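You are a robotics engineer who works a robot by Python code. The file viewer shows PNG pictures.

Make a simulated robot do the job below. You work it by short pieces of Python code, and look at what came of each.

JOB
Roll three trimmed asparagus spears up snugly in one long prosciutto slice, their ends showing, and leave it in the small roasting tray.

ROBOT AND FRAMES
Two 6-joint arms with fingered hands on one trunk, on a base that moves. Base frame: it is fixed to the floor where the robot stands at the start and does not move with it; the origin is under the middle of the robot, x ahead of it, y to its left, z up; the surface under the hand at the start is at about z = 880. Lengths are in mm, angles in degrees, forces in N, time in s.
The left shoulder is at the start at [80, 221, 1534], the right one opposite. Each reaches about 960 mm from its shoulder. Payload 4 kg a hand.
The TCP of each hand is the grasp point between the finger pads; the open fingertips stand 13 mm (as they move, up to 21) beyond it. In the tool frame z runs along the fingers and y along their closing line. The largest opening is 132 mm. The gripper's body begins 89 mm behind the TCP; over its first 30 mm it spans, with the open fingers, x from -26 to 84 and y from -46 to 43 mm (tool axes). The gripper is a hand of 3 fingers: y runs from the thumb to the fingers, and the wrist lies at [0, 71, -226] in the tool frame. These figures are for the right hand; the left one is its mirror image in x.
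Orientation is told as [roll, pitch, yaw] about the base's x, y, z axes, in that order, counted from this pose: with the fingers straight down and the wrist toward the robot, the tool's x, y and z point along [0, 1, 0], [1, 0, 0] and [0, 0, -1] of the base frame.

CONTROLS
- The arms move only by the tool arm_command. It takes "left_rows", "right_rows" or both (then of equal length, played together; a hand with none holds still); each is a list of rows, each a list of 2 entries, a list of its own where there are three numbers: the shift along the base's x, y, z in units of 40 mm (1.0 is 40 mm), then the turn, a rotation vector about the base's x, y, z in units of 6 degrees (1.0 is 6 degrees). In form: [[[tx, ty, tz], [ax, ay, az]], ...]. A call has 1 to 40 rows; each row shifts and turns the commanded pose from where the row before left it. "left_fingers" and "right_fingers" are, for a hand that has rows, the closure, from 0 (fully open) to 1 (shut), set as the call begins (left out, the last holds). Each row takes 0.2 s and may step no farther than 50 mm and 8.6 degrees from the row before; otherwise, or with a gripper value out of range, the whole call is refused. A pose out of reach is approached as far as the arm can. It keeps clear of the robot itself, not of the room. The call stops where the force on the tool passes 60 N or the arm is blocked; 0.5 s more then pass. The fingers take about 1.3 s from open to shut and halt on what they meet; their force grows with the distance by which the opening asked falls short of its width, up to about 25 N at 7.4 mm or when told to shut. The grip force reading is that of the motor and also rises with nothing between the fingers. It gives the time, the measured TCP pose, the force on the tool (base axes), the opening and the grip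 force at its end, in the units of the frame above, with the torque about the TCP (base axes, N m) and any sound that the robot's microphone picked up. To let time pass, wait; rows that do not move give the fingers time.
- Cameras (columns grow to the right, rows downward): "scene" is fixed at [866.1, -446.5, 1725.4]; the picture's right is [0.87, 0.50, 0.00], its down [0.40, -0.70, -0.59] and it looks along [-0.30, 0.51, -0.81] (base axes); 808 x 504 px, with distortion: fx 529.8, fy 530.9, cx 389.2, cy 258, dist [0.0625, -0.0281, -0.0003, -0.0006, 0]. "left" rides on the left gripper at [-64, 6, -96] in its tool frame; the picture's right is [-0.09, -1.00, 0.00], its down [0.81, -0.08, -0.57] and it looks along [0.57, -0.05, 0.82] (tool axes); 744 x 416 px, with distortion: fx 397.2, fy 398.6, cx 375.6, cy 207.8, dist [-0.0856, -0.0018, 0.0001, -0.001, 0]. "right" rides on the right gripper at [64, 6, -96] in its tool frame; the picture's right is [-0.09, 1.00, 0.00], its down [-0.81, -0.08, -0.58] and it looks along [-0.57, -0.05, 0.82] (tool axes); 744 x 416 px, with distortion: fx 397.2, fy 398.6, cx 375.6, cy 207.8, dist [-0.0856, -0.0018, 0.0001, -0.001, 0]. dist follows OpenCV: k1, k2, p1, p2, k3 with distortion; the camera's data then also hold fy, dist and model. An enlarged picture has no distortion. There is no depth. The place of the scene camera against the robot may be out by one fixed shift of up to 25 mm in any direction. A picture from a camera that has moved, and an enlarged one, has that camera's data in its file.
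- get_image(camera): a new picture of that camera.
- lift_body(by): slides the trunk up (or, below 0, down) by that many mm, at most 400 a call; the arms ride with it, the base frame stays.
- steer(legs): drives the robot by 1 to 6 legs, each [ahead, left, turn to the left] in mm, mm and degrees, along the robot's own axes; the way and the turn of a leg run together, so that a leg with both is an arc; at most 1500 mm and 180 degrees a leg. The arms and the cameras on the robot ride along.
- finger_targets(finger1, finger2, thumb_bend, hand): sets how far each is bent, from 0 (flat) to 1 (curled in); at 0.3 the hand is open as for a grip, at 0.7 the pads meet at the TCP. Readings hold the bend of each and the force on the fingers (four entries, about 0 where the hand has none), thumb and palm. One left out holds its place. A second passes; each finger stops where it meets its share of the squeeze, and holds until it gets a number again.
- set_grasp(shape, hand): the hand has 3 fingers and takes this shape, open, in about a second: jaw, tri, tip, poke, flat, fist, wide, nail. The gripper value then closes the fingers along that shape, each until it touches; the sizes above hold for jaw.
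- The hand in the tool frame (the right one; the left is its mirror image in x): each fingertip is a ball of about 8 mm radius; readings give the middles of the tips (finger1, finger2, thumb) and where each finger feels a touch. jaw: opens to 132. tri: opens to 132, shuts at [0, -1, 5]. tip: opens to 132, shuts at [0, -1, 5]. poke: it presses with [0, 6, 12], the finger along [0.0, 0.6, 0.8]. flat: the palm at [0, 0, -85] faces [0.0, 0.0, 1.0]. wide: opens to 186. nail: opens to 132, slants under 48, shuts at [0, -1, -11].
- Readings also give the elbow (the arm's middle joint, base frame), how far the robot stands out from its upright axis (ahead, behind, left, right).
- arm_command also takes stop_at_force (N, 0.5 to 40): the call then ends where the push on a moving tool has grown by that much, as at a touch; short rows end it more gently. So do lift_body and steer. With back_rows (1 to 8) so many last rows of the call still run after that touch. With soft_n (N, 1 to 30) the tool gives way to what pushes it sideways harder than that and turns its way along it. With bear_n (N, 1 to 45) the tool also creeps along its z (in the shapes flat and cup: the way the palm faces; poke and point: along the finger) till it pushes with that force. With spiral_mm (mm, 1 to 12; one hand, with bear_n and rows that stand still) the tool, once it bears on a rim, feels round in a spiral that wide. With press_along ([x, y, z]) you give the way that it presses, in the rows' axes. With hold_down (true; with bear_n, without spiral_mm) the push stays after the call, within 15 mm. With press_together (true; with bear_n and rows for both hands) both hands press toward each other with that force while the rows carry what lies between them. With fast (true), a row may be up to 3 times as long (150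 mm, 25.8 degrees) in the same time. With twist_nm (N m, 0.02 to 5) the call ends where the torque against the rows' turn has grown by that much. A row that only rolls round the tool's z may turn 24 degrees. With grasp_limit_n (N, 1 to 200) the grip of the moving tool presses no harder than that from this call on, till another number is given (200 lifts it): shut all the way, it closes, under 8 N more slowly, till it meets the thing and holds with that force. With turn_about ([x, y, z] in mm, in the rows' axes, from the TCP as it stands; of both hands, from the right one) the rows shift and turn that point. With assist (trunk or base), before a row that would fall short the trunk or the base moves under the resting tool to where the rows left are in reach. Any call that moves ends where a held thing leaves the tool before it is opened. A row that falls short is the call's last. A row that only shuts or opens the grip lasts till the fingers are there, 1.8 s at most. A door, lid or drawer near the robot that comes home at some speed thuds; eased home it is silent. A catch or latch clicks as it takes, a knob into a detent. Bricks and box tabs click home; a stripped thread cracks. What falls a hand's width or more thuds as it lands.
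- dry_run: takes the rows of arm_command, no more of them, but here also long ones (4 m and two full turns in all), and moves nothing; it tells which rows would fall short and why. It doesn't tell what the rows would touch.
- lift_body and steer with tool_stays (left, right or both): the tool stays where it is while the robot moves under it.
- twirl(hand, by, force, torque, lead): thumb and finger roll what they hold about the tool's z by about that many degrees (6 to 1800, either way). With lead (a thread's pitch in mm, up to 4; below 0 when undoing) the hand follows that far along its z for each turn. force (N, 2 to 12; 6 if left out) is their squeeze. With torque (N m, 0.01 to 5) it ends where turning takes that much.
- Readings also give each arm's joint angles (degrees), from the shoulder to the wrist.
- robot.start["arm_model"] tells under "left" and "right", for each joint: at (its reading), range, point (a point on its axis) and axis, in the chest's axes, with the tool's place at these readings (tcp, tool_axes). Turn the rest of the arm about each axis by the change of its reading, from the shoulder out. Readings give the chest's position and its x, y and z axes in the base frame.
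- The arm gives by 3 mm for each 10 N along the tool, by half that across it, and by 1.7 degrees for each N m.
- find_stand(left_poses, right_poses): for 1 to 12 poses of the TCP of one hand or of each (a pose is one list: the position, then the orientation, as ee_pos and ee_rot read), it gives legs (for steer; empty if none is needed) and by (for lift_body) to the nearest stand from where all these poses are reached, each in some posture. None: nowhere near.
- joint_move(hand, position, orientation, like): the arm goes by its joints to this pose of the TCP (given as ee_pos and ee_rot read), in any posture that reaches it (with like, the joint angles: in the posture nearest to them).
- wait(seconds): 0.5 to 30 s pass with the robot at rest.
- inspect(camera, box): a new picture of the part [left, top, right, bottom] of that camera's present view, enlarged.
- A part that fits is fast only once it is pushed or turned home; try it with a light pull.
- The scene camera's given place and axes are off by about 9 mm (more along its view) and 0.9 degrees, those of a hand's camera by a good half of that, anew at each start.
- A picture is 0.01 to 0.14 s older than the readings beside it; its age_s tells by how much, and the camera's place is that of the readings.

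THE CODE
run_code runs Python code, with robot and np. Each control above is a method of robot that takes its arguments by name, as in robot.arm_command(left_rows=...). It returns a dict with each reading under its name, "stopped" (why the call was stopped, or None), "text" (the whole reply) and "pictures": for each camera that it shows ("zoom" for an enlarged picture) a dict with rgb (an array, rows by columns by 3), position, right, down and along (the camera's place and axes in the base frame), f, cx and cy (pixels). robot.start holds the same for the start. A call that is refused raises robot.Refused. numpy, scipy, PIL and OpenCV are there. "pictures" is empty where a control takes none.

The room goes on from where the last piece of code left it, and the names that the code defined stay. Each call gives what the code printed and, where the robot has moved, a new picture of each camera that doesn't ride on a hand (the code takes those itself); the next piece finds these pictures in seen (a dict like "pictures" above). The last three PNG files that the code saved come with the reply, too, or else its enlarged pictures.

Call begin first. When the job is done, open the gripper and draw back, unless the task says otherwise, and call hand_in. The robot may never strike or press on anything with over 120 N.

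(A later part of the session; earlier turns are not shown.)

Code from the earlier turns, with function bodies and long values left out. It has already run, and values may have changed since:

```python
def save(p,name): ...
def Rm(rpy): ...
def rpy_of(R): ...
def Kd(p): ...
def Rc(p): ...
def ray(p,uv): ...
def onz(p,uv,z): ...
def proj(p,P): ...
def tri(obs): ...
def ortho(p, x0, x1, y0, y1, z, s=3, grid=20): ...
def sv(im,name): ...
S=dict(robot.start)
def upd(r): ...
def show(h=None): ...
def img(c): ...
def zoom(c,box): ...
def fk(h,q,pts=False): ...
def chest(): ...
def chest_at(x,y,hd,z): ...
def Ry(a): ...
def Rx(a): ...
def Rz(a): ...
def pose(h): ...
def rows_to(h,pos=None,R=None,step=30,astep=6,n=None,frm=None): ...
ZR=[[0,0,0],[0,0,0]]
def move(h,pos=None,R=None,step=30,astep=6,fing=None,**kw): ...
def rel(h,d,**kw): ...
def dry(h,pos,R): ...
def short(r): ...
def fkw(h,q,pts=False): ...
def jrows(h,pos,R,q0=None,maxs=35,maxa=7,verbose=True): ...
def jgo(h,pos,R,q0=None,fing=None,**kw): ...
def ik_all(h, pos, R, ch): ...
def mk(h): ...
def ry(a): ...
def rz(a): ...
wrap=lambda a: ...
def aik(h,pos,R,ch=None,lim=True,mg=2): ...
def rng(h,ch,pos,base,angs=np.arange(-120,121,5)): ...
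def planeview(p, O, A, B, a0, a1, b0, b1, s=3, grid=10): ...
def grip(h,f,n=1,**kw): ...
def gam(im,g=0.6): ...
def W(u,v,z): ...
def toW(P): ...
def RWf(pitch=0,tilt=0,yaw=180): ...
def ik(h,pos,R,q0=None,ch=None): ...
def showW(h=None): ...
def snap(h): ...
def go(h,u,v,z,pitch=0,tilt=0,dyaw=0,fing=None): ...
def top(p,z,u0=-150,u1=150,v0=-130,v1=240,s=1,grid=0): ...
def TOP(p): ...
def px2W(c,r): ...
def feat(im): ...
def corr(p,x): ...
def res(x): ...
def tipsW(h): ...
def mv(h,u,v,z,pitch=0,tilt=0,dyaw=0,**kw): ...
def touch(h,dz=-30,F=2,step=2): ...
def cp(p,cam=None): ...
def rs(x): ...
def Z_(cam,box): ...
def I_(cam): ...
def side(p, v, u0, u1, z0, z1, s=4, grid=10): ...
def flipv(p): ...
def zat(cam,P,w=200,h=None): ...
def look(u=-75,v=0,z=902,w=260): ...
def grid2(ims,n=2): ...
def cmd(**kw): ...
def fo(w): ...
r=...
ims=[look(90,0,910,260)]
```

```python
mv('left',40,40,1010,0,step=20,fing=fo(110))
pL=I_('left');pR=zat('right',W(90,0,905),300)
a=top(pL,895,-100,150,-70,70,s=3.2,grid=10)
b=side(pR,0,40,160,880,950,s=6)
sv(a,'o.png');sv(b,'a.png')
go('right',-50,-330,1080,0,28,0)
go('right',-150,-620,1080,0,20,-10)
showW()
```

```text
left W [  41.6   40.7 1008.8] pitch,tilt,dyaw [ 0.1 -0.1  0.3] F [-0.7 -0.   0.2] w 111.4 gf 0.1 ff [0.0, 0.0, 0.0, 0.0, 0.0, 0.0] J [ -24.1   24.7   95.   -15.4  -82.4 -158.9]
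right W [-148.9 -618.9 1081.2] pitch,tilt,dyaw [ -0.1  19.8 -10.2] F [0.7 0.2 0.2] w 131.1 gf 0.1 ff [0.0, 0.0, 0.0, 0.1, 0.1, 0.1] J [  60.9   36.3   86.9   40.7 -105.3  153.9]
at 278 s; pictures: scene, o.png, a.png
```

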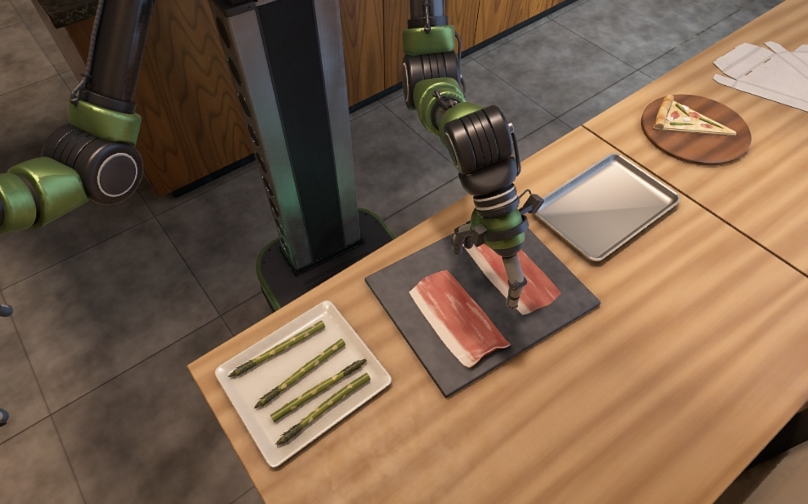

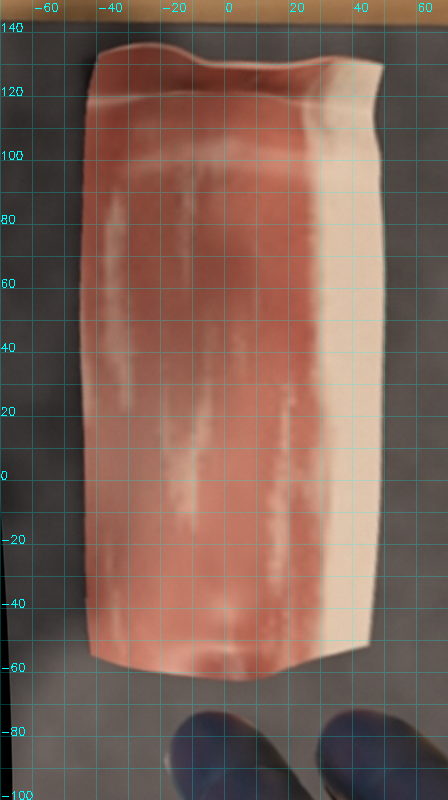

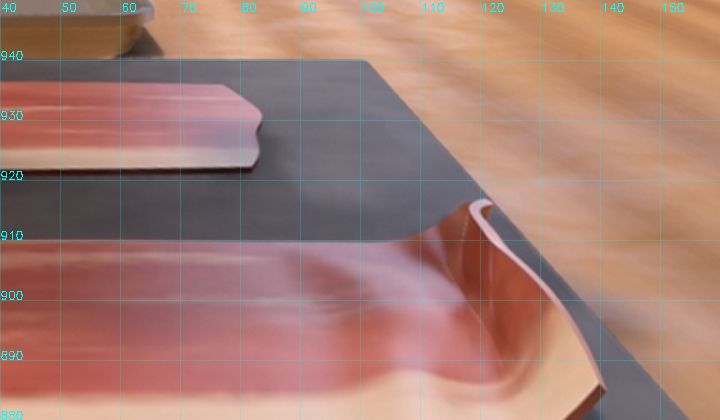

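```python
def go(h,u,v,z,pitch=0,tilt=0,dyaw=0,fing=None,q0=None,maxdq=120):
    qa=np.array(S[h+'_joint angles'],float)
    qb,e=ik(h,W(u,v,z),RWf(pitch,tilt,180+dyaw),q0)
    if e>1: raise Exception('no IK %s'%qb)
    if np.abs(qb-qa).max()>maxdq: raise Exception('branch change %s -> %s'%(qa,qb))
    return jgo(h,W(u,v,z),RWf(pitch,tilt,180+dyaw),q0=q0,fing=fing,verbose=False)
mv('left',20,0,1090,0,step=25)
upd(robot.lift_body(by=-80));showW();print(S['chest position'])
go('left',-30,-170,1000,0,0,5);p1=I_('left')
go('left',-10,-230,1020,0,15,5);p2=I_('left')
zs2=Z_('scene',[200,280,420,480])
sv(np.hstack([top(p,892,-140,110,-400,-160,s=3,grid=10) for p in (p1,p2)]),'o.png')
showW('left')
```

```text
left W [  18.2   -3.  1013.3] pitch,tilt,dyaw [-0.   0.1 -0.3] F [0.2 0.  0.2] w 111.4 gf 0.0 ff [0.1, 0.1, 0.0, 0.0, 0.0, 0.0] J [ -29.4   30.8  100.6  -18.3  -94.7 -158.5]
right W [-148.6 -619.1 1002.7] pitch,tilt,dyaw [ -0.1  19.9 -10.2] F [-0.3  0.2  0.6] w 131.1 gf 0.0 ff [0.1, 0.1, 0.0, 0.0, 0.0, 0.0] J [  60.9   36.3   87.    40.7 -105.4  154. ]
[207.7, 310.0, 1345.6]
left W [  -9.5 -229.3 1020.3] pitch,tilt,dyaw [-0.5 14.5  4.7] F [ 0.3 -0.1  0. ] w 111.4 gf 0.0 ff [0.0, 0.0, 0.0, 0.0, 0.0, 0.0] J [ -52.6   57.8   48.7  -41.4  -90.7 -134.5]
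at 285 s; pictures: scene, o.png
```

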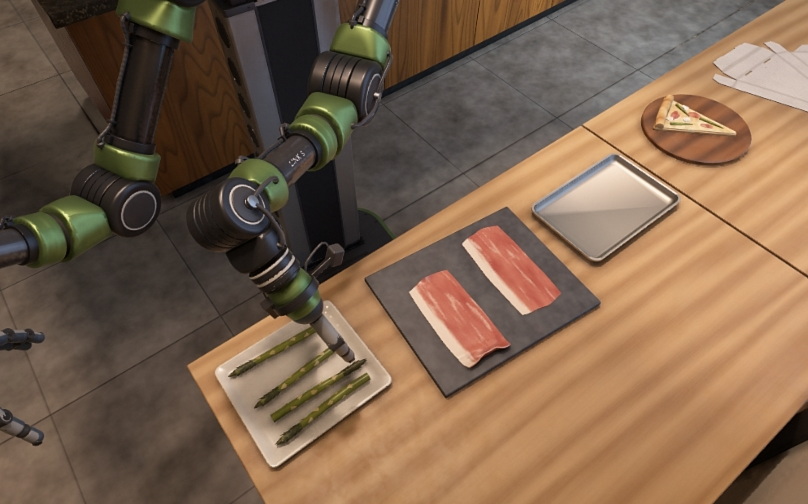

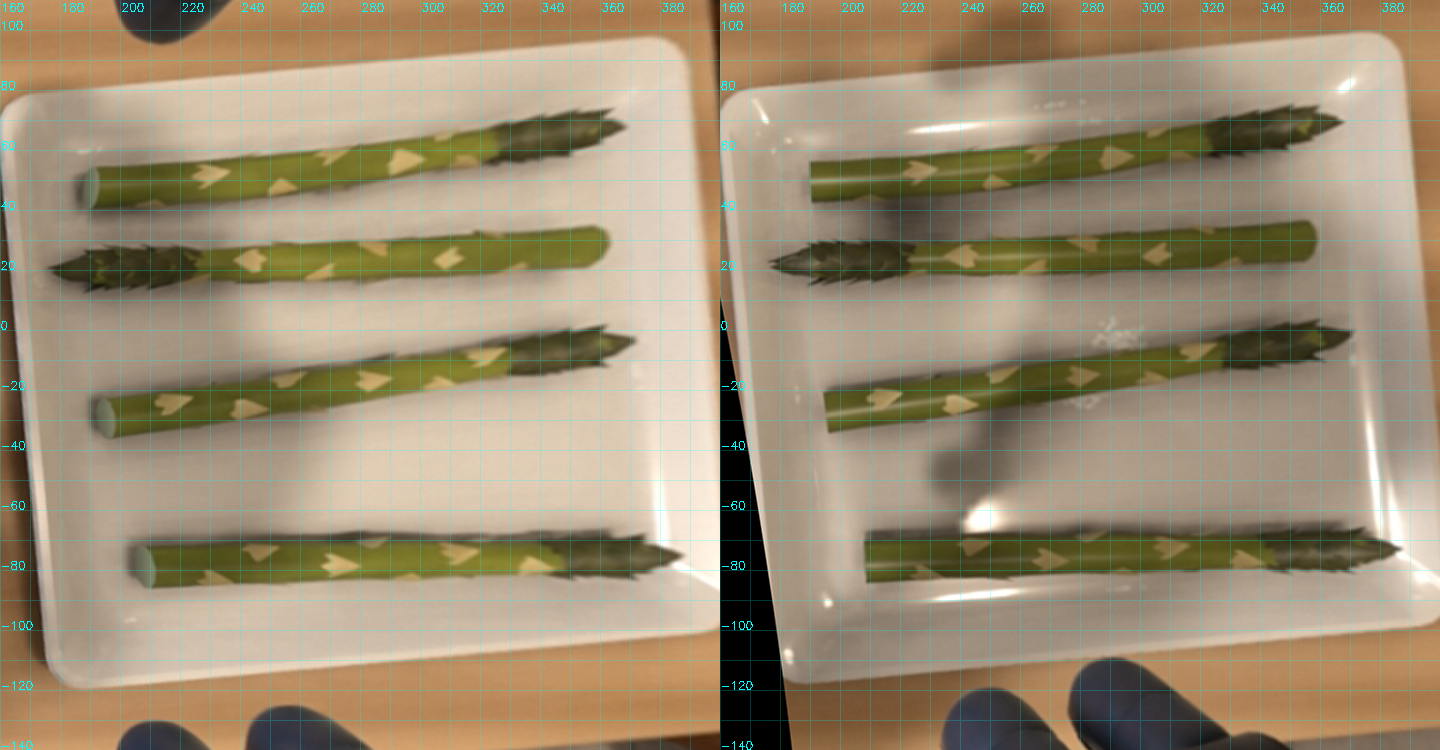

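```python
go('left',-16,-283,960,0,0,8.4,fing=fo(24))
mv('left',-16,-283,925,0,0,8.4,step=10);showW('left')
p=I_('left');im=top(p,892,-60,30,-380,-220,s=5,grid=10);sv(im,'o.png');print(tipsW('left'))
sv(flipv(p),'a.png')
```

```text
left W [ -14.4 -284.8  925.9] pitch,tilt,dyaw [-0.2  0.1  8.5] F [-0.7  0.2 -0.5] w 23.3 gf 0.0 ff [0.0, 0.0, 0.1, 0.0, 0.0, 0.1] J [ -53.    56.7   36.6  -36.1  -74.5 -114.7]
[[ -35.6 -276.5  920. ]
 [ -32.5 -300.1  919.9]
 [   6.6 -282.4  921.9]]
at 288 s; pictures: scene, o.png, a.png
```

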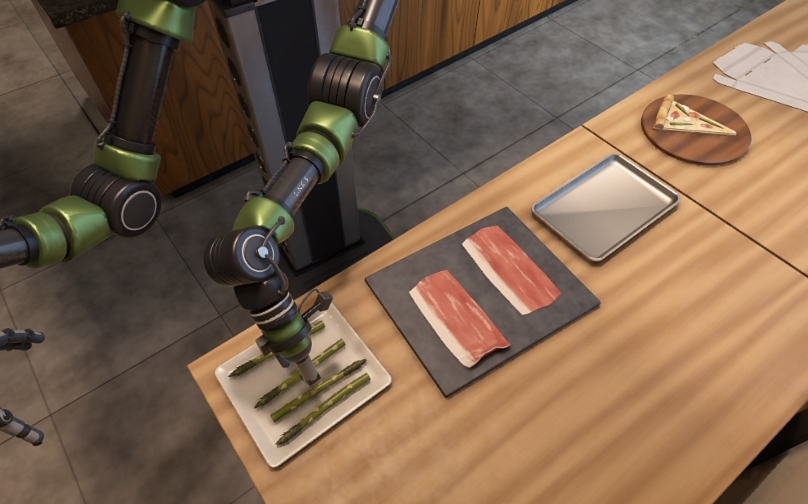

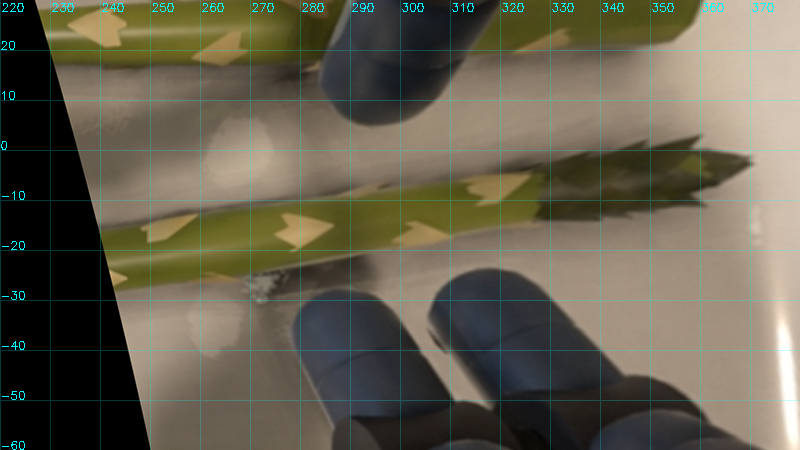

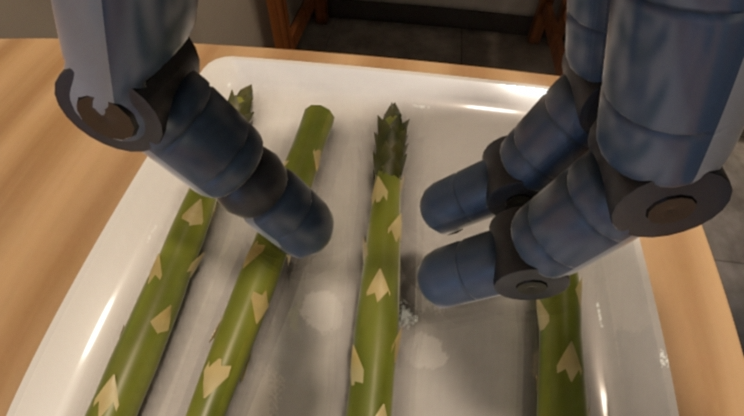

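```python
def pick(u,v,dy,ztouch=904,pit=1):
    mv('left',u,v,ztouch+2,pit,0,dy,step=6)
    touch('left',-14,2,1);print('touch',tipsW('left'))
    rel('left',[0,0,0.3])
    cmd(left_rows=[ZR]*6,left_fingers=1.0,grasp_limit_n=5);showW('left');print(tipsW('left'))
    a=flipv(I_('left'))
    r=rel('left',[0,0,16],step=4);showW('left')
    return a,r
a,r=pick(-16.5,-283,8.4)
if not r['extra']: r=rel('left',[0,0,40],step=10);showW('left')
p=I_('left')
sv(grid2([a,flipv(p)]),'a.png')
```

```text
NOTE: ["stopped in row 7 (left hand): the force on the tool changed by as much as was asked; the commanded pose now lies on the row's line, as far along as the tool got"]
touch [[ -37.7 -277.5  894.3]
 [ -34.7 -301.1  894.2]
 [   4.6 -283.5  895.2]]
left W [ -16.8 -285.3  899.7] pitch,tilt,dyaw [1.2 0.  8.2] F [ 0.6 -0.1 -0.6] w 11.3 gf 5.0 ff [2.3, 2.7, 0.0, 0.0, 4.7, 0.0] J [ -52.7   58.    30.2  -35.5  -70.8 -112.3]
[[ -30.6 -276.1  894.7]
 [ -26.6 -298.9  894.7]
 [  -3.  -283.2  894.6]]
left W [ -16.7 -284.2  917. ] pitch,tilt,dyaw [ 1.2 -0.1  8.2] F [-0.5  0.2 -1. ] w 11.3 gf 4.6 ff [2.2, 2.9, 0.0, 0.1, 4.6, 0.0] J [ -52.7   56.9   35.2  -34.8  -73.9 -114.6]
left W [ -17.4 -284.   957.3] pitch,tilt,dyaw [ 1.2 -0.1  8.2] F [-0.4 -0.9 -1. ] w 11.2 gf 4.4 ff [2.3, 2.2, 0.0, 0.1, 4.5, 0.0] J [ -52.7   56.6   42.4  -33.9  -79.6 -118.6]
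at 297 s; pictures: scene, a.png
```

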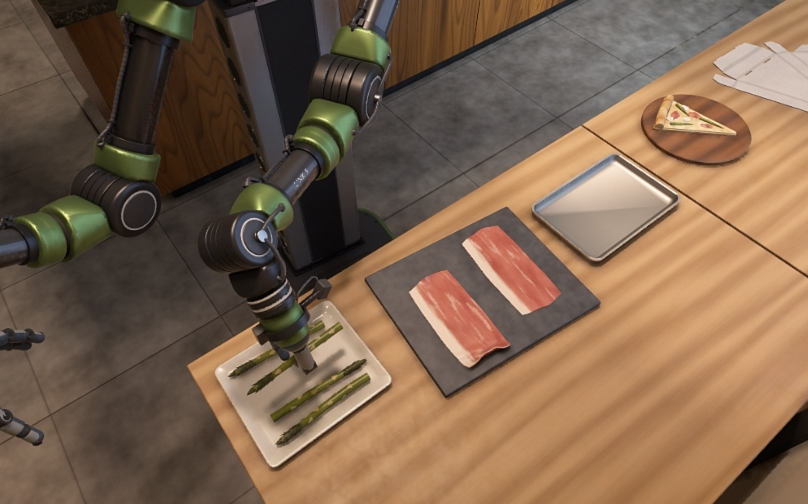

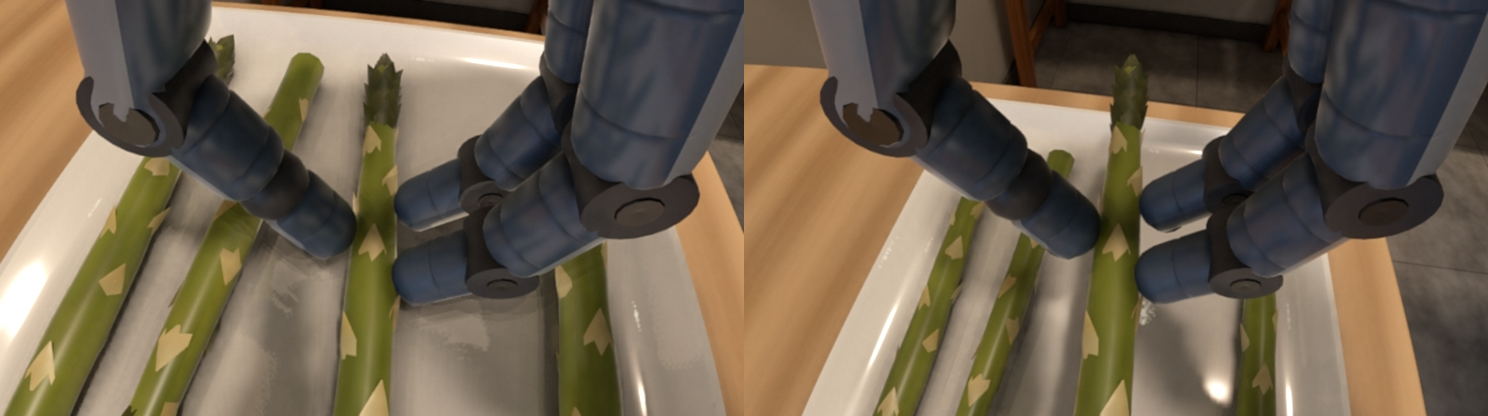

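```python
r=mv('left',81,-3,958,1,0,0,step=20)
r=mv('left',81,-3,920,1,0,0,step=8);showW('left')
zs2=Z_('scene',[400,270,550,400]);save(zs2,'s.png')
p=I_('left');sv(top(p,912,40,140,-110,60,s=5,grid=10),'o.png')
```

```text
left W [ 79.9  -4.3 919.6] pitch,tilt,dyaw [ 0.8 -0.1 -0.1] F [ 1.3  0.5 -0.4] w 11.2 gf 4.5 ff [2.3, 2.3, 0.1, 0.0, 4.6, 0.1] J [ -26.4   32.6   80.2  -16.5  -76.9 -155.2]
at 302 s; pictures: scene, s.png, o.png
```

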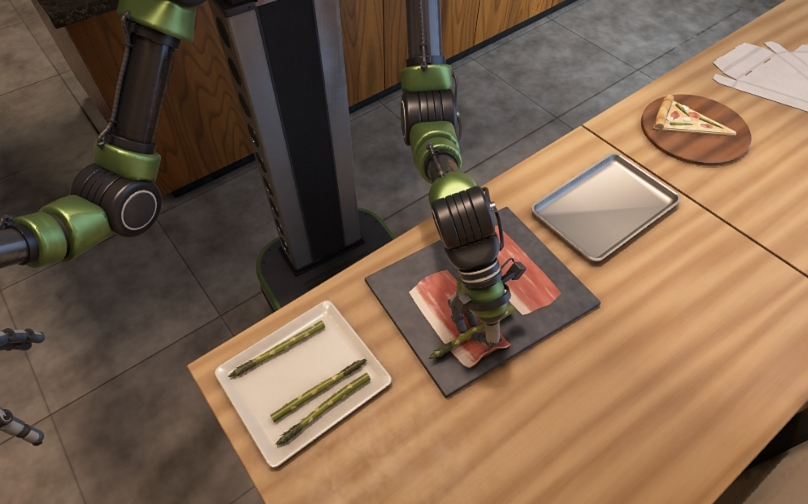

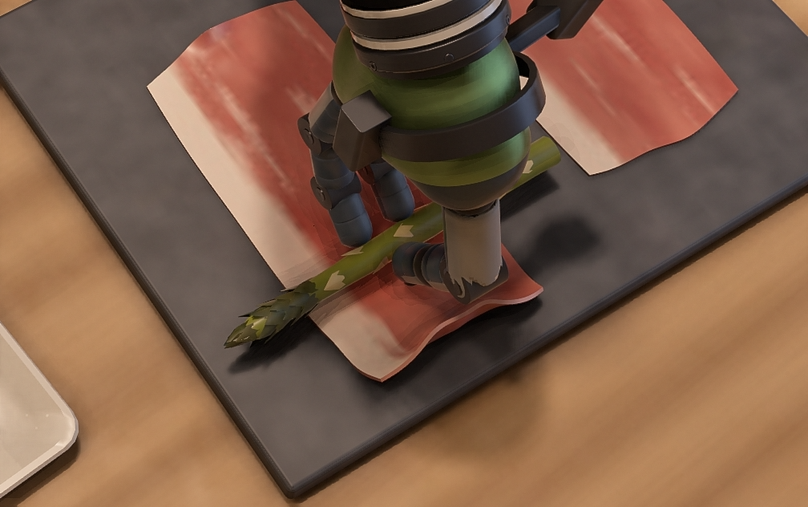

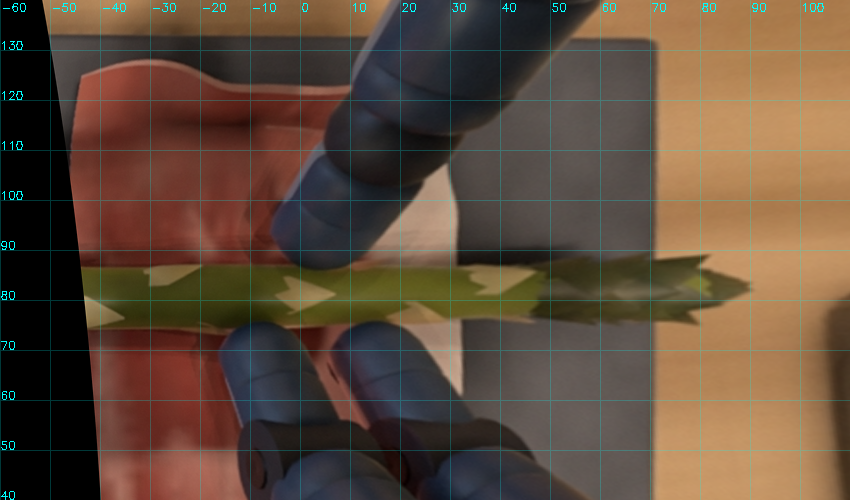

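```python
mv('left',81,-3,912,1,0,-0.5,step=4)
touch('left',-8,1.5,0.7);showW('left')
cmd(left_rows=[ZR]*5,bear_n=2);showW('left')
zt=pose('left')[0][2]
a=Z_('scene',[430,310,530,390])['rgb']
rel('left',[0,0,10],step=2)
b=Z_('scene',[430,310,530,390])['rgb']
mv('left',81,-3,zt+0.3,1,0,-0.5,step=2);showW('left')
cmd(left_rows=[ZR]*4,left_fingers=fo(19))
rel('left',[0,0,45],step=6)
c=Z_('scene',[430,310,530,390])['rgb']
p=I_('left')
sv(grid2([a,b,c,top(p,901,40,140,-110,60,s=4.4,grid=10)]),'a.png')
```

```text
NOTE: ["stopped in row 7 (left hand): the force on the tool changed by as much as was asked; the commanded pose now lies on the row's line, as far along as the tool got"]
left W [ 82.4  -3.1 909.2] pitch,tilt,dyaw [ 0.8 -0.2 -0.1] F [-0.7  0.1  1.2] w 10.5 gf 5.1 ff [2.5, 2.4, 0.0, 0.1, 3.9, 0.1] J [ -26.3   32.3   79.1  -16.5  -75.6 -154.9]
left W [ 79.9  -3.2 909.7] pitch,tilt,dyaw [ 0.8 -0.2 -0.1] F [-1.6  0.7  1.7] w 10.6 gf 5.5 ff [2.8, 2.6, 0.0, 0.1, 3.8, 0.0] J [ -26.2   32.2   79.2  -16.5  -75.6 -154.9]
left W [ 80.   -1.8 910. ] pitch,tilt,dyaw [ 0.8 -0.1 -0.5] F [-0.4 -0.2 -0.1] w 10.3 gf 4.7 ff [2.3, 2.6, 0.0, 0.0, 4.2, 0.1] J [ -26.1   32.1   79.5  -16.1  -75.7 -155.6]
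at 313 s; pictures: scene, a.png
```

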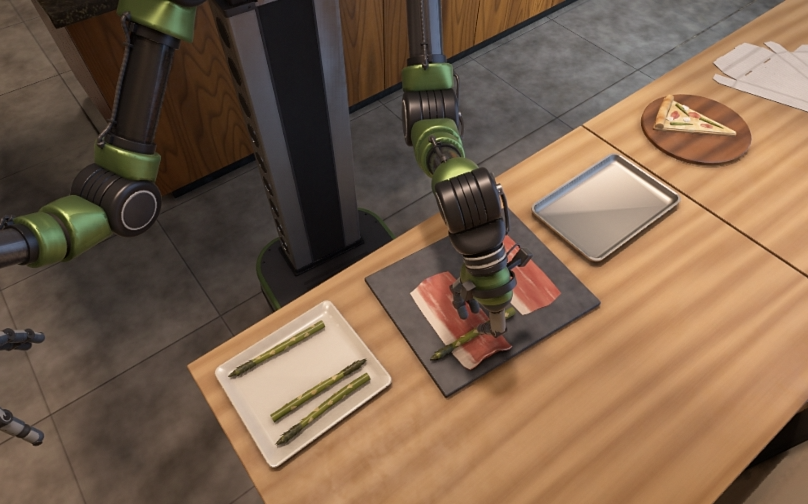

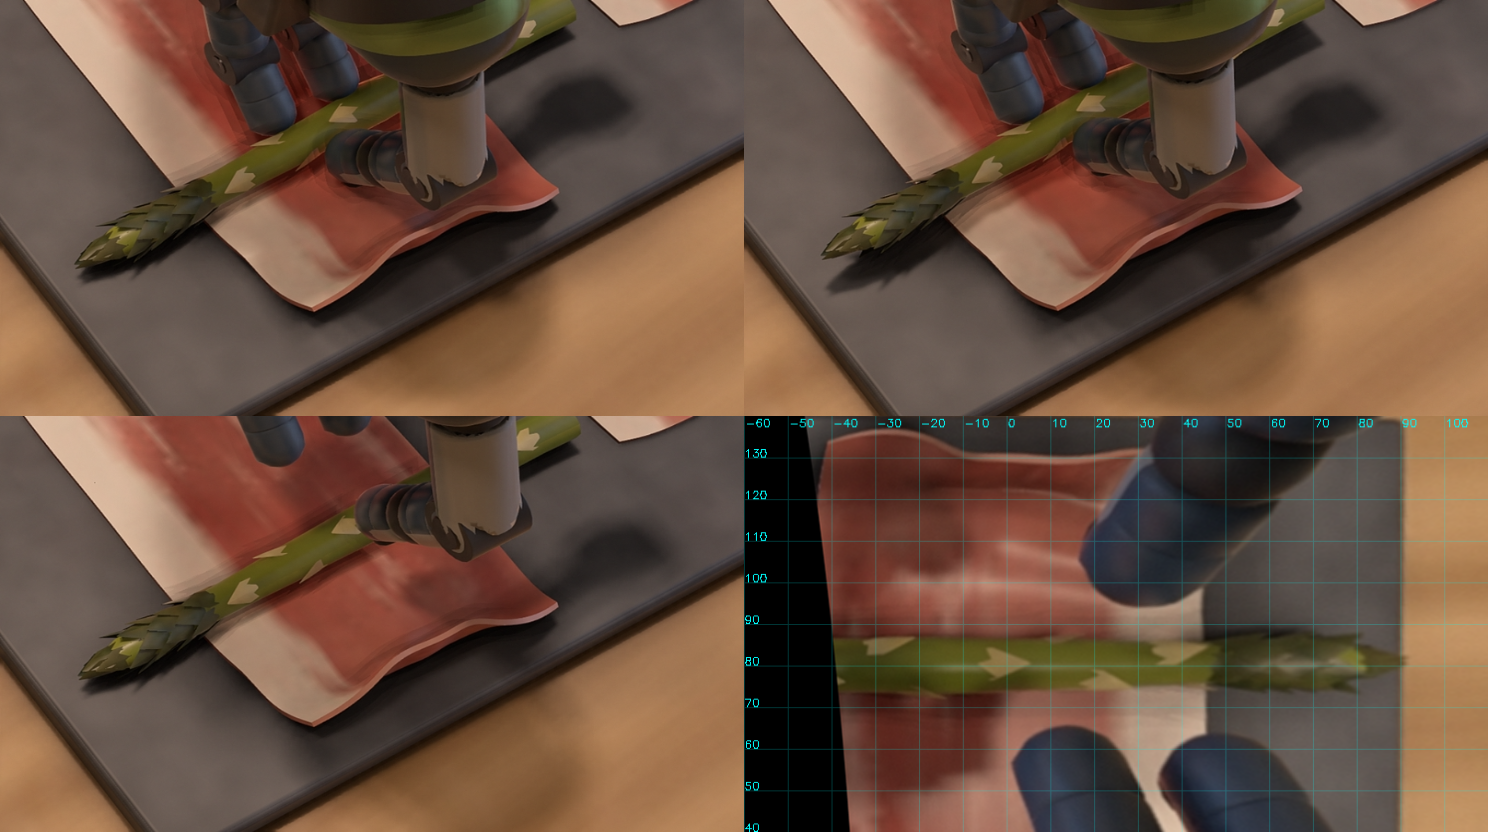

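```python
mv('left',60,-20,965,0,0,0,step=20)
mv('left',-75,-297,965,0,0,1.3,step=25,fing=fo(22))
mv('left',-75,-297,922,0,0,1.3,step=10);showW('left')
p=I_('left');sv(top(p,892,-120,-30,-395,-235,s=5,grid=10),'o.png');print(tipsW('left'))
```

```text
left W [ -74.6 -298.3  921.1] pitch,tilt,dyaw [ 0.1 -0.1  1.3] F [ 0.4  0.  -0.3] w 21.9 gf 0.0 ff [0.1, 0.0, 0.0, 0.1, 0.0, 0.1] J [ -57.6   47.9   53.   -33.9  -79.5 -121.3]
[[ -94.6 -287.   916. ]
 [ -93.3 -310.5  915.6]
 [ -54.7 -297.9  916.7]]
at 319 s; pictures: scene, o.png
```

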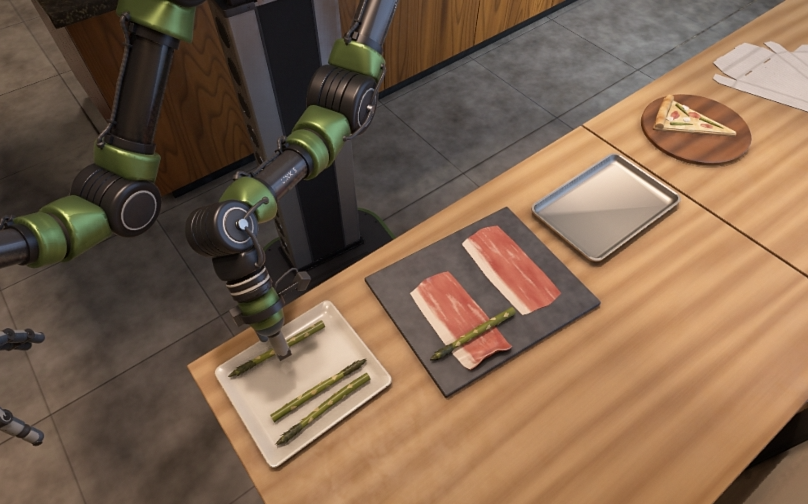

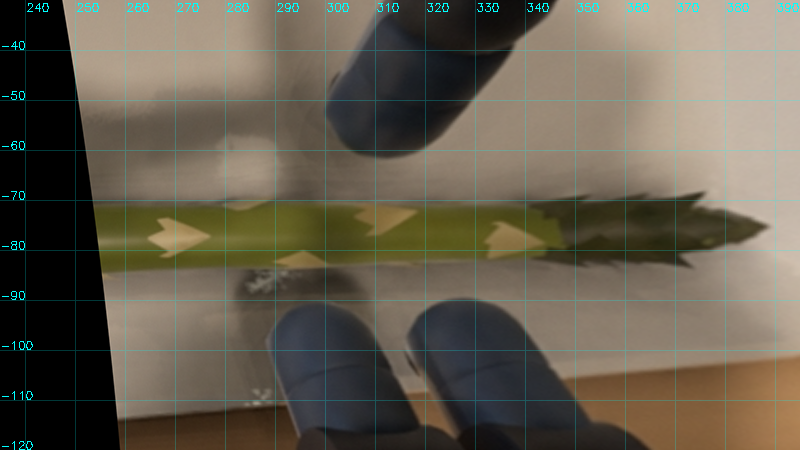

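```python
grip('left',fo(18.5),2)
a,r=pick(-75.8,-297,1.0,pit=2)
if not r['extra']: r=rel('left',[0,0,40],step=10);showW('left')
p=I_('left')
sv(grid2([a,flipv(p)]),'a.png')
```

```text
NOTE: ["stopped in row 9 (left hand): the force on the tool changed by as much as was asked; the commanded pose now lies on the row's line, as far along as the tool got"]
touch [[ -92.9 -284.4  895.7]
 [ -91.7 -309.2  897.3]
 [ -57.7 -296.2  897.3]]
left W [ -75.8 -296.7  901.4] pitch,tilt,dyaw [ 2.  -0.1  0.9] F [-0.1 -0.9  0.2] w 10.0 gf 5.2 ff [3.1, 2.5, 0.1, 0.0, 5.9, 0.0] J [ -56.9   48.1   49.5  -32.3  -77.  -120.7]
[[ -87.4 -285.1  895.5]
 [ -87.1 -309.1  896.8]
 [ -60.8 -296.1  897.2]]
left W [ -75.  -296.3  915.8] pitch,tilt,dyaw [ 2.  -0.1  0.9] F [ 0.5 -0.7  0.1] w 10.0 gf 4.8 ff [3.1, 2.4, 0.0, 0.0, 5.5, 0.0] J [ -56.9   48.2   52.1  -32.   -79.3 -122.1]
left W [ -75.7 -298.2  956.6] pitch,tilt,dyaw [ 2.  -0.1  0.9] F [-0.3  0.8 -0.5] w 10.0 gf 5.5 ff [3.0, 2.5, 0.0, 0.0, 5.6, 0.0] J [ -56.9   49.4   56.5  -31.5  -84.1 -125.1]
at 328 s; pictures: scene, a.png
```

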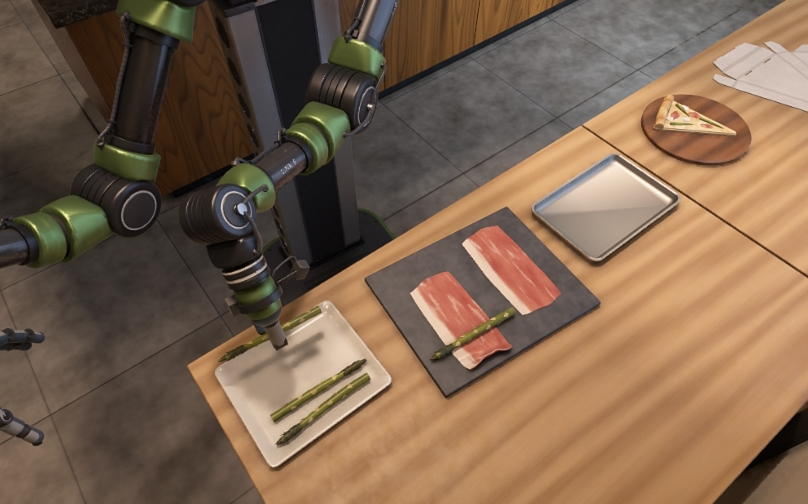

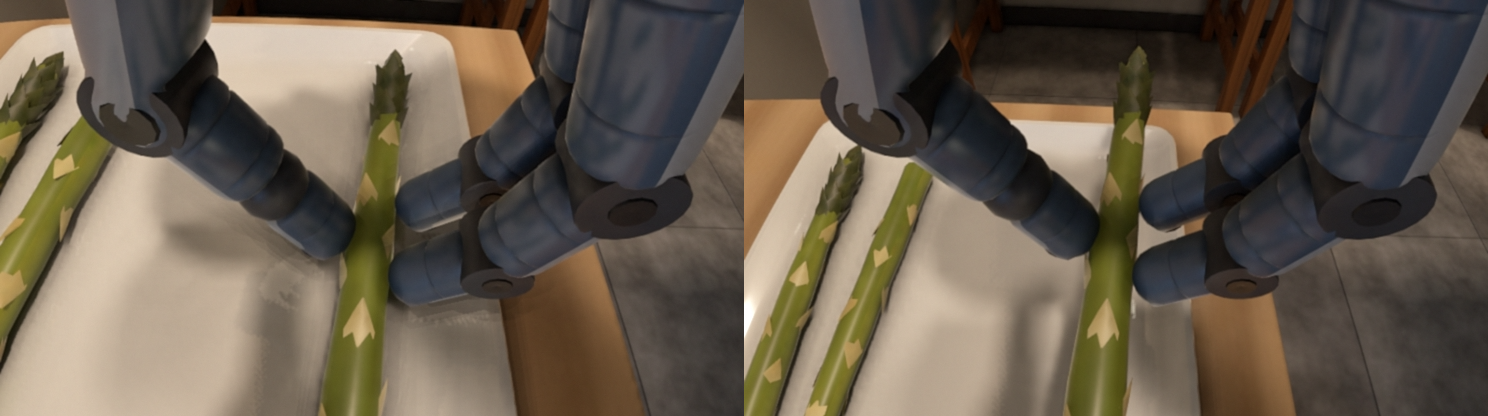

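```python
r=mv('left',-60,-290,935,2,0,1,step=8)
r=mv('left',48,-2,935,2,0,1,step=15)
r=mv('left',48,-2,918,2,0,1,step=5);showW('left')
p=I_('left');sv(top(p,909,10,110,-110,60,s=5,grid=10),'o.png')
zs2=Z_('scene',[400,270,550,400]);save(zs2,'s.png')
```

```text
left W [ 47.7  -1.6 917.4] pitch,tilt,dyaw [1.8 0.3 0.9] F [-0.3 -0.1  0. ] w 9.2 gf 4.8 ff [3.0, 2.2, 0.0, 0.0, 5.2, 0.0] J [ -27.7   28.8   86.7  -17.7  -81.2 -154.3]
at 335 s; pictures: scene, o.png, s.png
```

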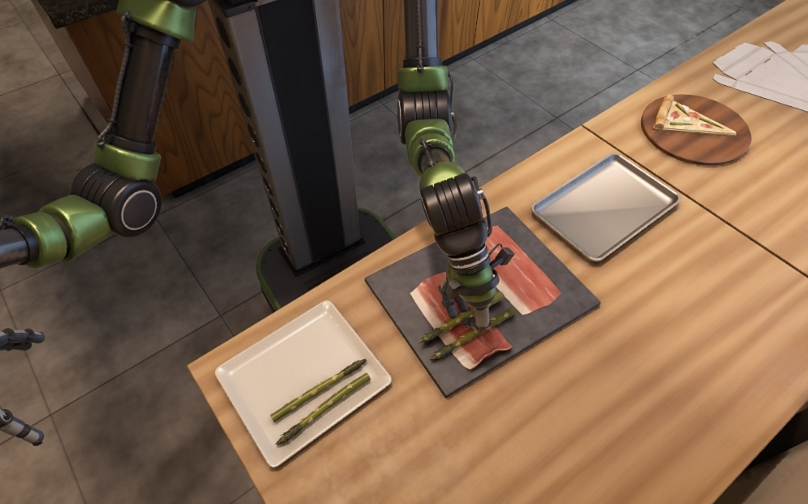

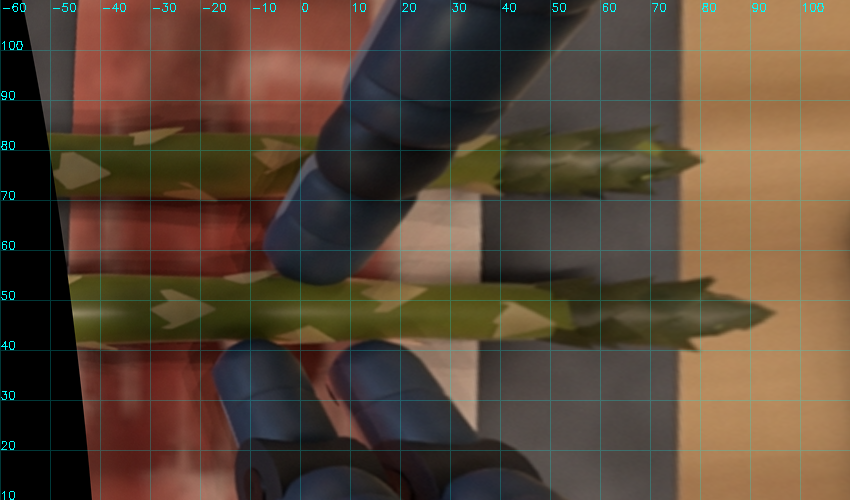

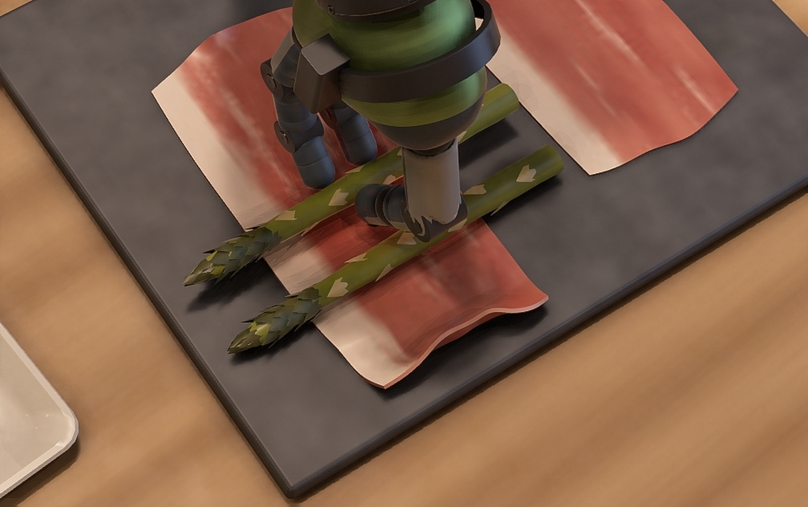

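```python
mv('left',48,0,914,2,0,1.6,step=4)
touch('left',-8,1.5,0.7);showW('left')
cmd(left_rows=[ZR]*4,left_fingers=fo(16))
rel('left',[0,0,30],step=6)
mv('left',66,-2,945,1,0,0,step=10,fing=fo(52))
p=I_('left');sv(top(p,901,10,110,-110,60,s=5,grid=10),'o.png')
zs2=Z_('scene',[400,270,550,400]);save(zs2,'s.png');print(tipsW('left'))
```

```text
NOTE: ["stopped in row 12 (left hand): the force on the tool changed by as much as was asked; the commanded pose now lies on the row's line, as far along as the tool go"]
left W [ 47.6   0.1 908.7] pitch,tilt,dyaw [ 2.2 -0.1  1.9] F [0.3 0.5 0.4] w 9.3 gf 4.8 ff [3.1, 2.4, 0.0, 0.1, 6.1, 0.0] J [ -27.5   28.4   85.7  -17.8  -80.3 -153. ]
[[ 32.7  11.1 940.6]
 [ 32.2 -13.2 940.7]
 [102.1  -1.5 940.6]]
at 343 s; pictures: scene, o.png, s.png
```

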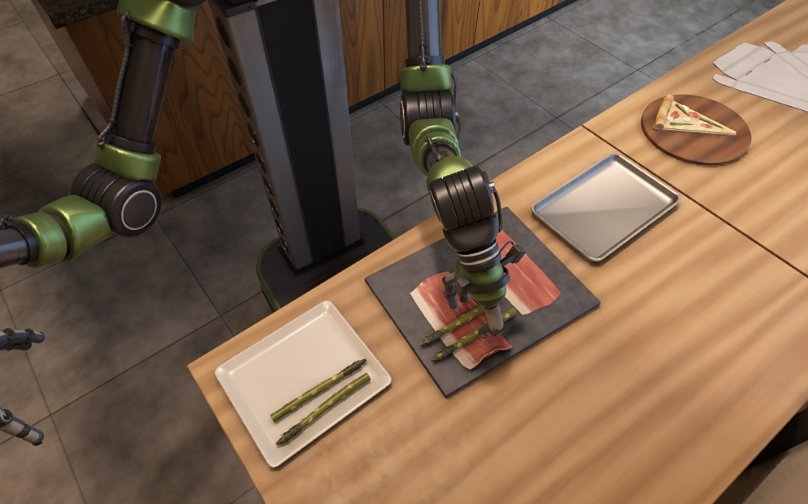

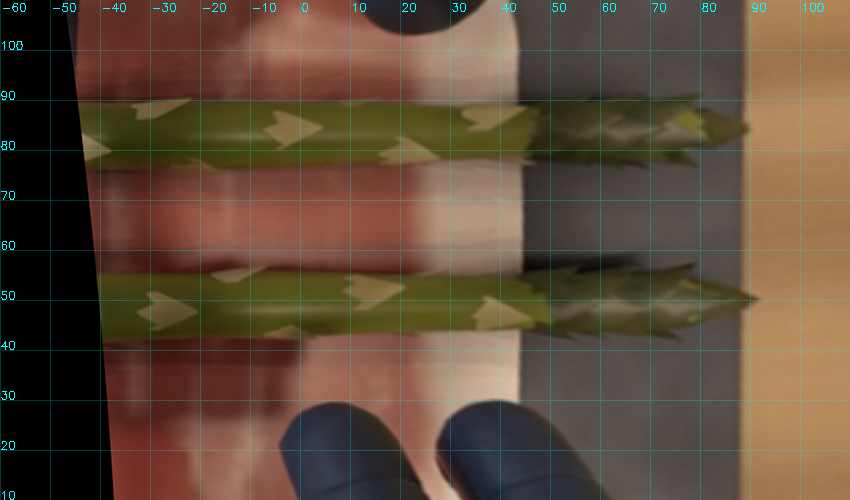

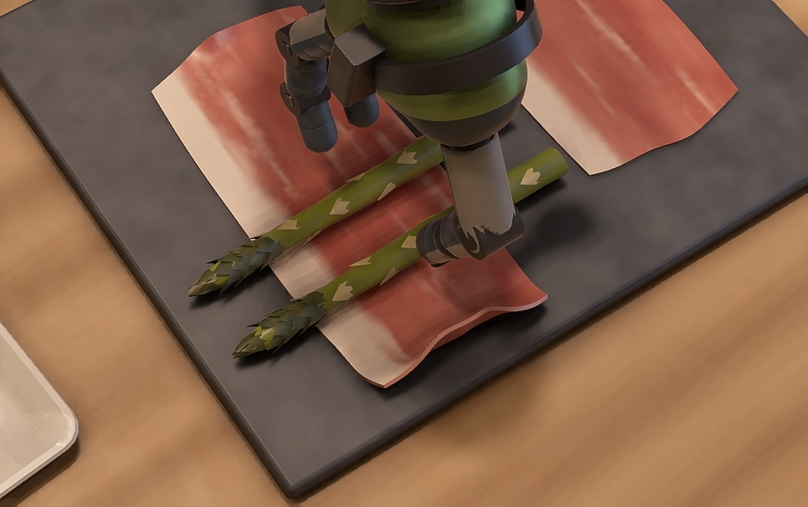

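```python
mv('left',66,-2,910.8,1,0,0.5,step=6);print(tipsW('left'))
for w,u in [(42,69.5),(32,73),(23,75)]:
    rows=rows_to('left',W(u,-2,910.8),None,n=4)
    cmd(left_rows=rows,left_fingers=fo(w),grasp_limit_n=3);showW('left')
print(tipsW('left'))
a=Z_('scene',[410,290,530,390])['rgb']
cmd(left_rows=[ZR]*3,left_fingers=fo(32))
rel('left',[0,0,40],step=6)
p=I_('left');b=Z_('scene',[410,290,530,390])['rgb']
sv(grid2([a,b,top(p,901,25,125,-110,69,s=4.2,grid=10)]),'a.png')
```

```text
[[ 31.9   9.1 908. ]
 [ 31.6 -15.2 908.2]
 [101.3  -3.  908.3]]
left W [ 69.2  -1.8 910.4] pitch,tilt,dyaw [ 1.  -0.1  0.4] F [-1.6 -0.5  0.2] w 41.7 gf 0.1 ff [0.3, 0.4, 0.0, 0.1, 0.1, 0.0] J [ -26.7   30.7   81.9  -17.   -77.2 -154.4]
left W [ 71.9  -2.1 908.3] pitch,tilt,dyaw [ 1.  -0.1  0.4] F [-0.6 -0.6  0.5] w 31.1 gf 0.0 ff [0.0, 0.1, 0.1, 0.0, 0.0, 0.1] J [ -26.6   31.    81.3  -17.   -76.8 -154.5]
left W [ 75.7  -0.8 911.5] pitch,tilt,dyaw [ 1.  -0.1  0.4] F [-0.1 -0.6  0.5] w 24.5 gf 0.0 ff [0.3, 0.4, 0.1, 0.0, 0.6, 0.1] J [ -26.3   31.7   80.7  -16.8  -76.8 -154.7]
[[ 56.2  11.1 906.6]
 [ 58.2 -13.1 907. ]
 [ 95.3  -0.7 908.6]]
at 354 s; pictures: scene, a.png
```

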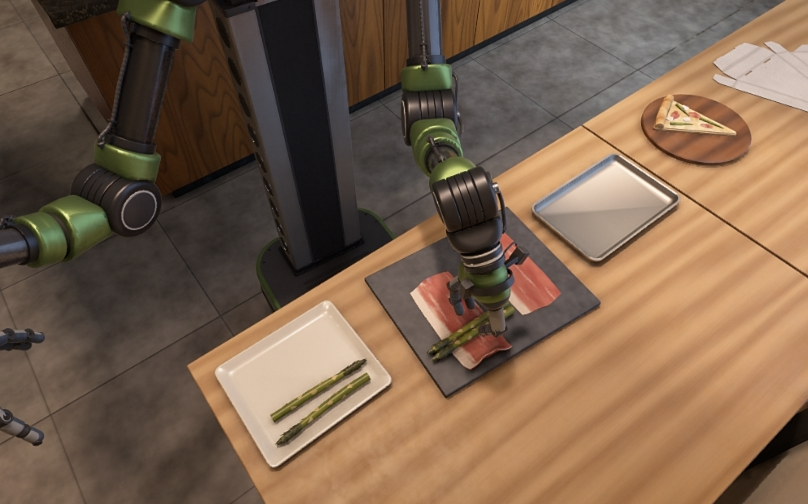

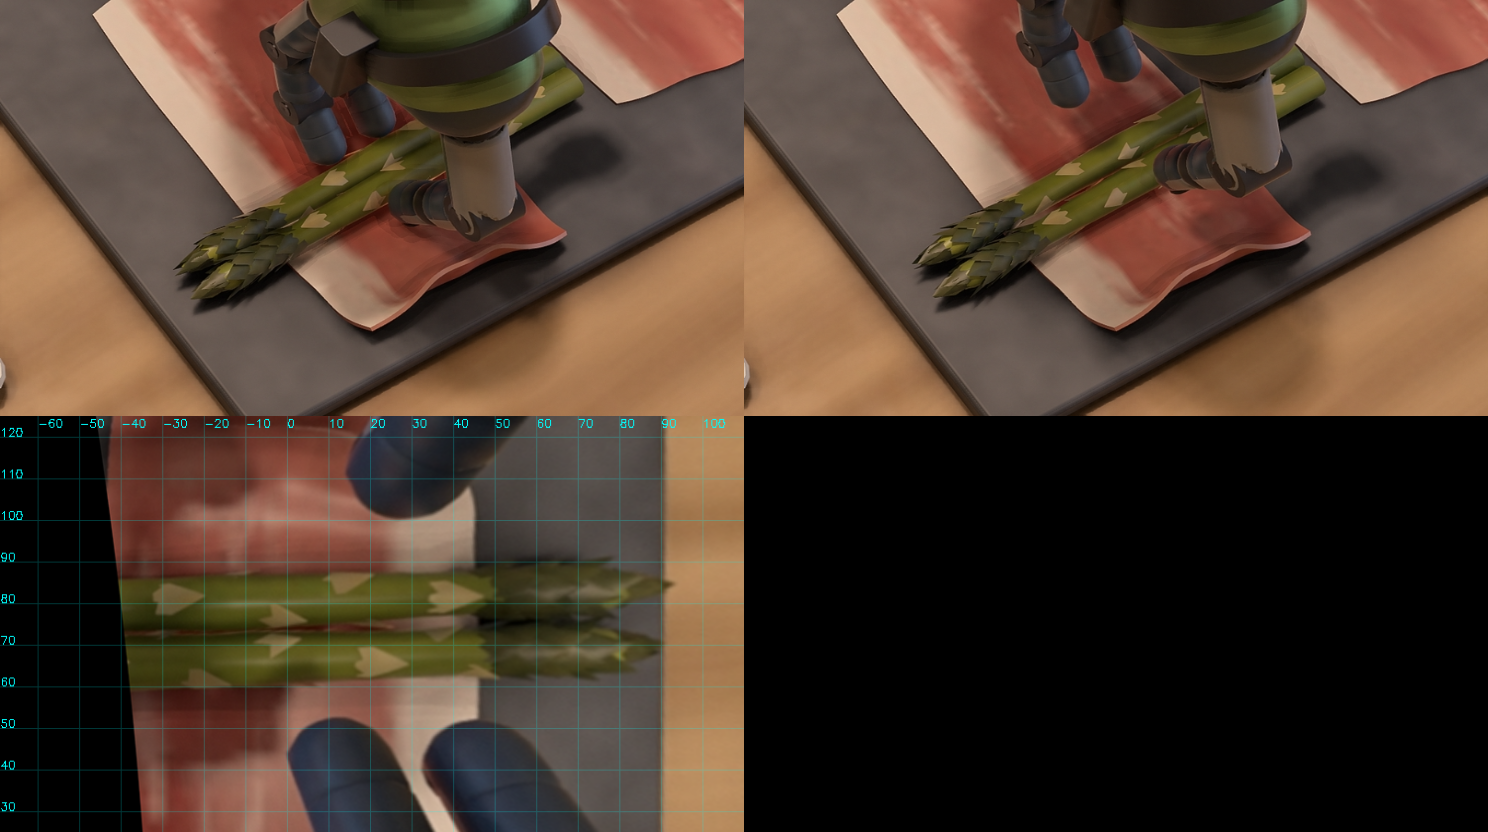

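```python
print(aik('left',W(57,-279,899),RWf(0,0,186.4)),aik('left',W(57,-279,940),RWf(0,0,186.4)))
mv('left',60,-100,950,0,0,3,step=20,fing=fo(19))
print(dry('left',W(57,-279,930),RWf(0,0,186.4)))
```

```text
[] []
left hand would fall short: row 4 (row 4: the arm is stretched; short by 28.0 mm and 1.0 degrees; the last pose is in reach with the trunk moved by -150.0 mm; with assist the robot looks for a place from which the rows are in reach)
left fingertips at the last pose, as now bent (base frame): [[609.0, -235.0, 925.0], [600.0, -258.0, 925.0], [638.0, -260.0, 926.0]]
at 356 s; pictures: scene
```

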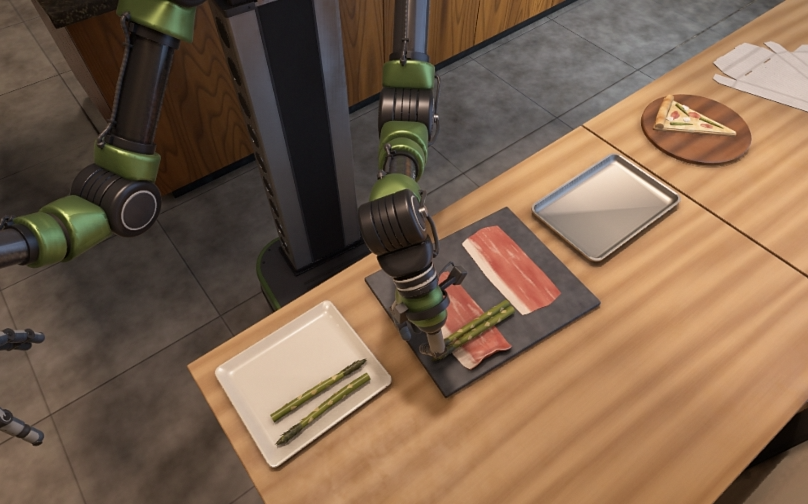

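```python
mv('left',0,-100,985,0,0,3,step=20)
r=upd(robot.steer(legs=[[60,0,0]]));print(r['stopped'],S['robot x, y, heading'],toW(S['chest position']))
showW()
print(aik('left',W(57,-279,899),RWf(0,0,186.4)))
mv('left',60,0,975,0,0,0,step=20)
p=I_('left');a=top(p,901,25,125,-110,69,s=4.2,grid=10)
mv('left',57,-230,960,0,0,6.4,step=25)
p=I_('left');b=top(p,892,0,100,-379,-200,s=4.2,grid=10)
sv(grid2([a,b]),'a.png')
```

```text
None [254.9, 286.0, -27.7] [-511.7   23.8 1344.9]
left W [ 58.8 -98.3 985.1] pitch,tilt,dyaw [-0.  -0.3  3. ] F [ 0.2 -1.  -0.2] w 19.0 gf 0.1 ff [0.1, 0.0, 0.0, 0.1, 0.0, 0.0] J [ -39.6   33.8   89.8  -25.5  -91.4 -145.5]
right W [ -88.1 -618.1 1002.5] pitch,tilt,dyaw [ -0.   19.9 -10.1] F [-0.9  0.1  0. ] w 131.1 gf 0.0 ff [0.1, 0.0, 0.1, 0.1, 0.1, 0.1] J [  60.8   36.3   87.    40.7 -105.4  154. ]
[array([ -51.5,   59.5,    0. ,   26.1,  -36.7,  -66.2, -112.9]), array([-51.5,  59.5,   0. ,  26.1, 143.3,  66.2,  67.1])]
at 364 s; pictures: scene, a.png
```

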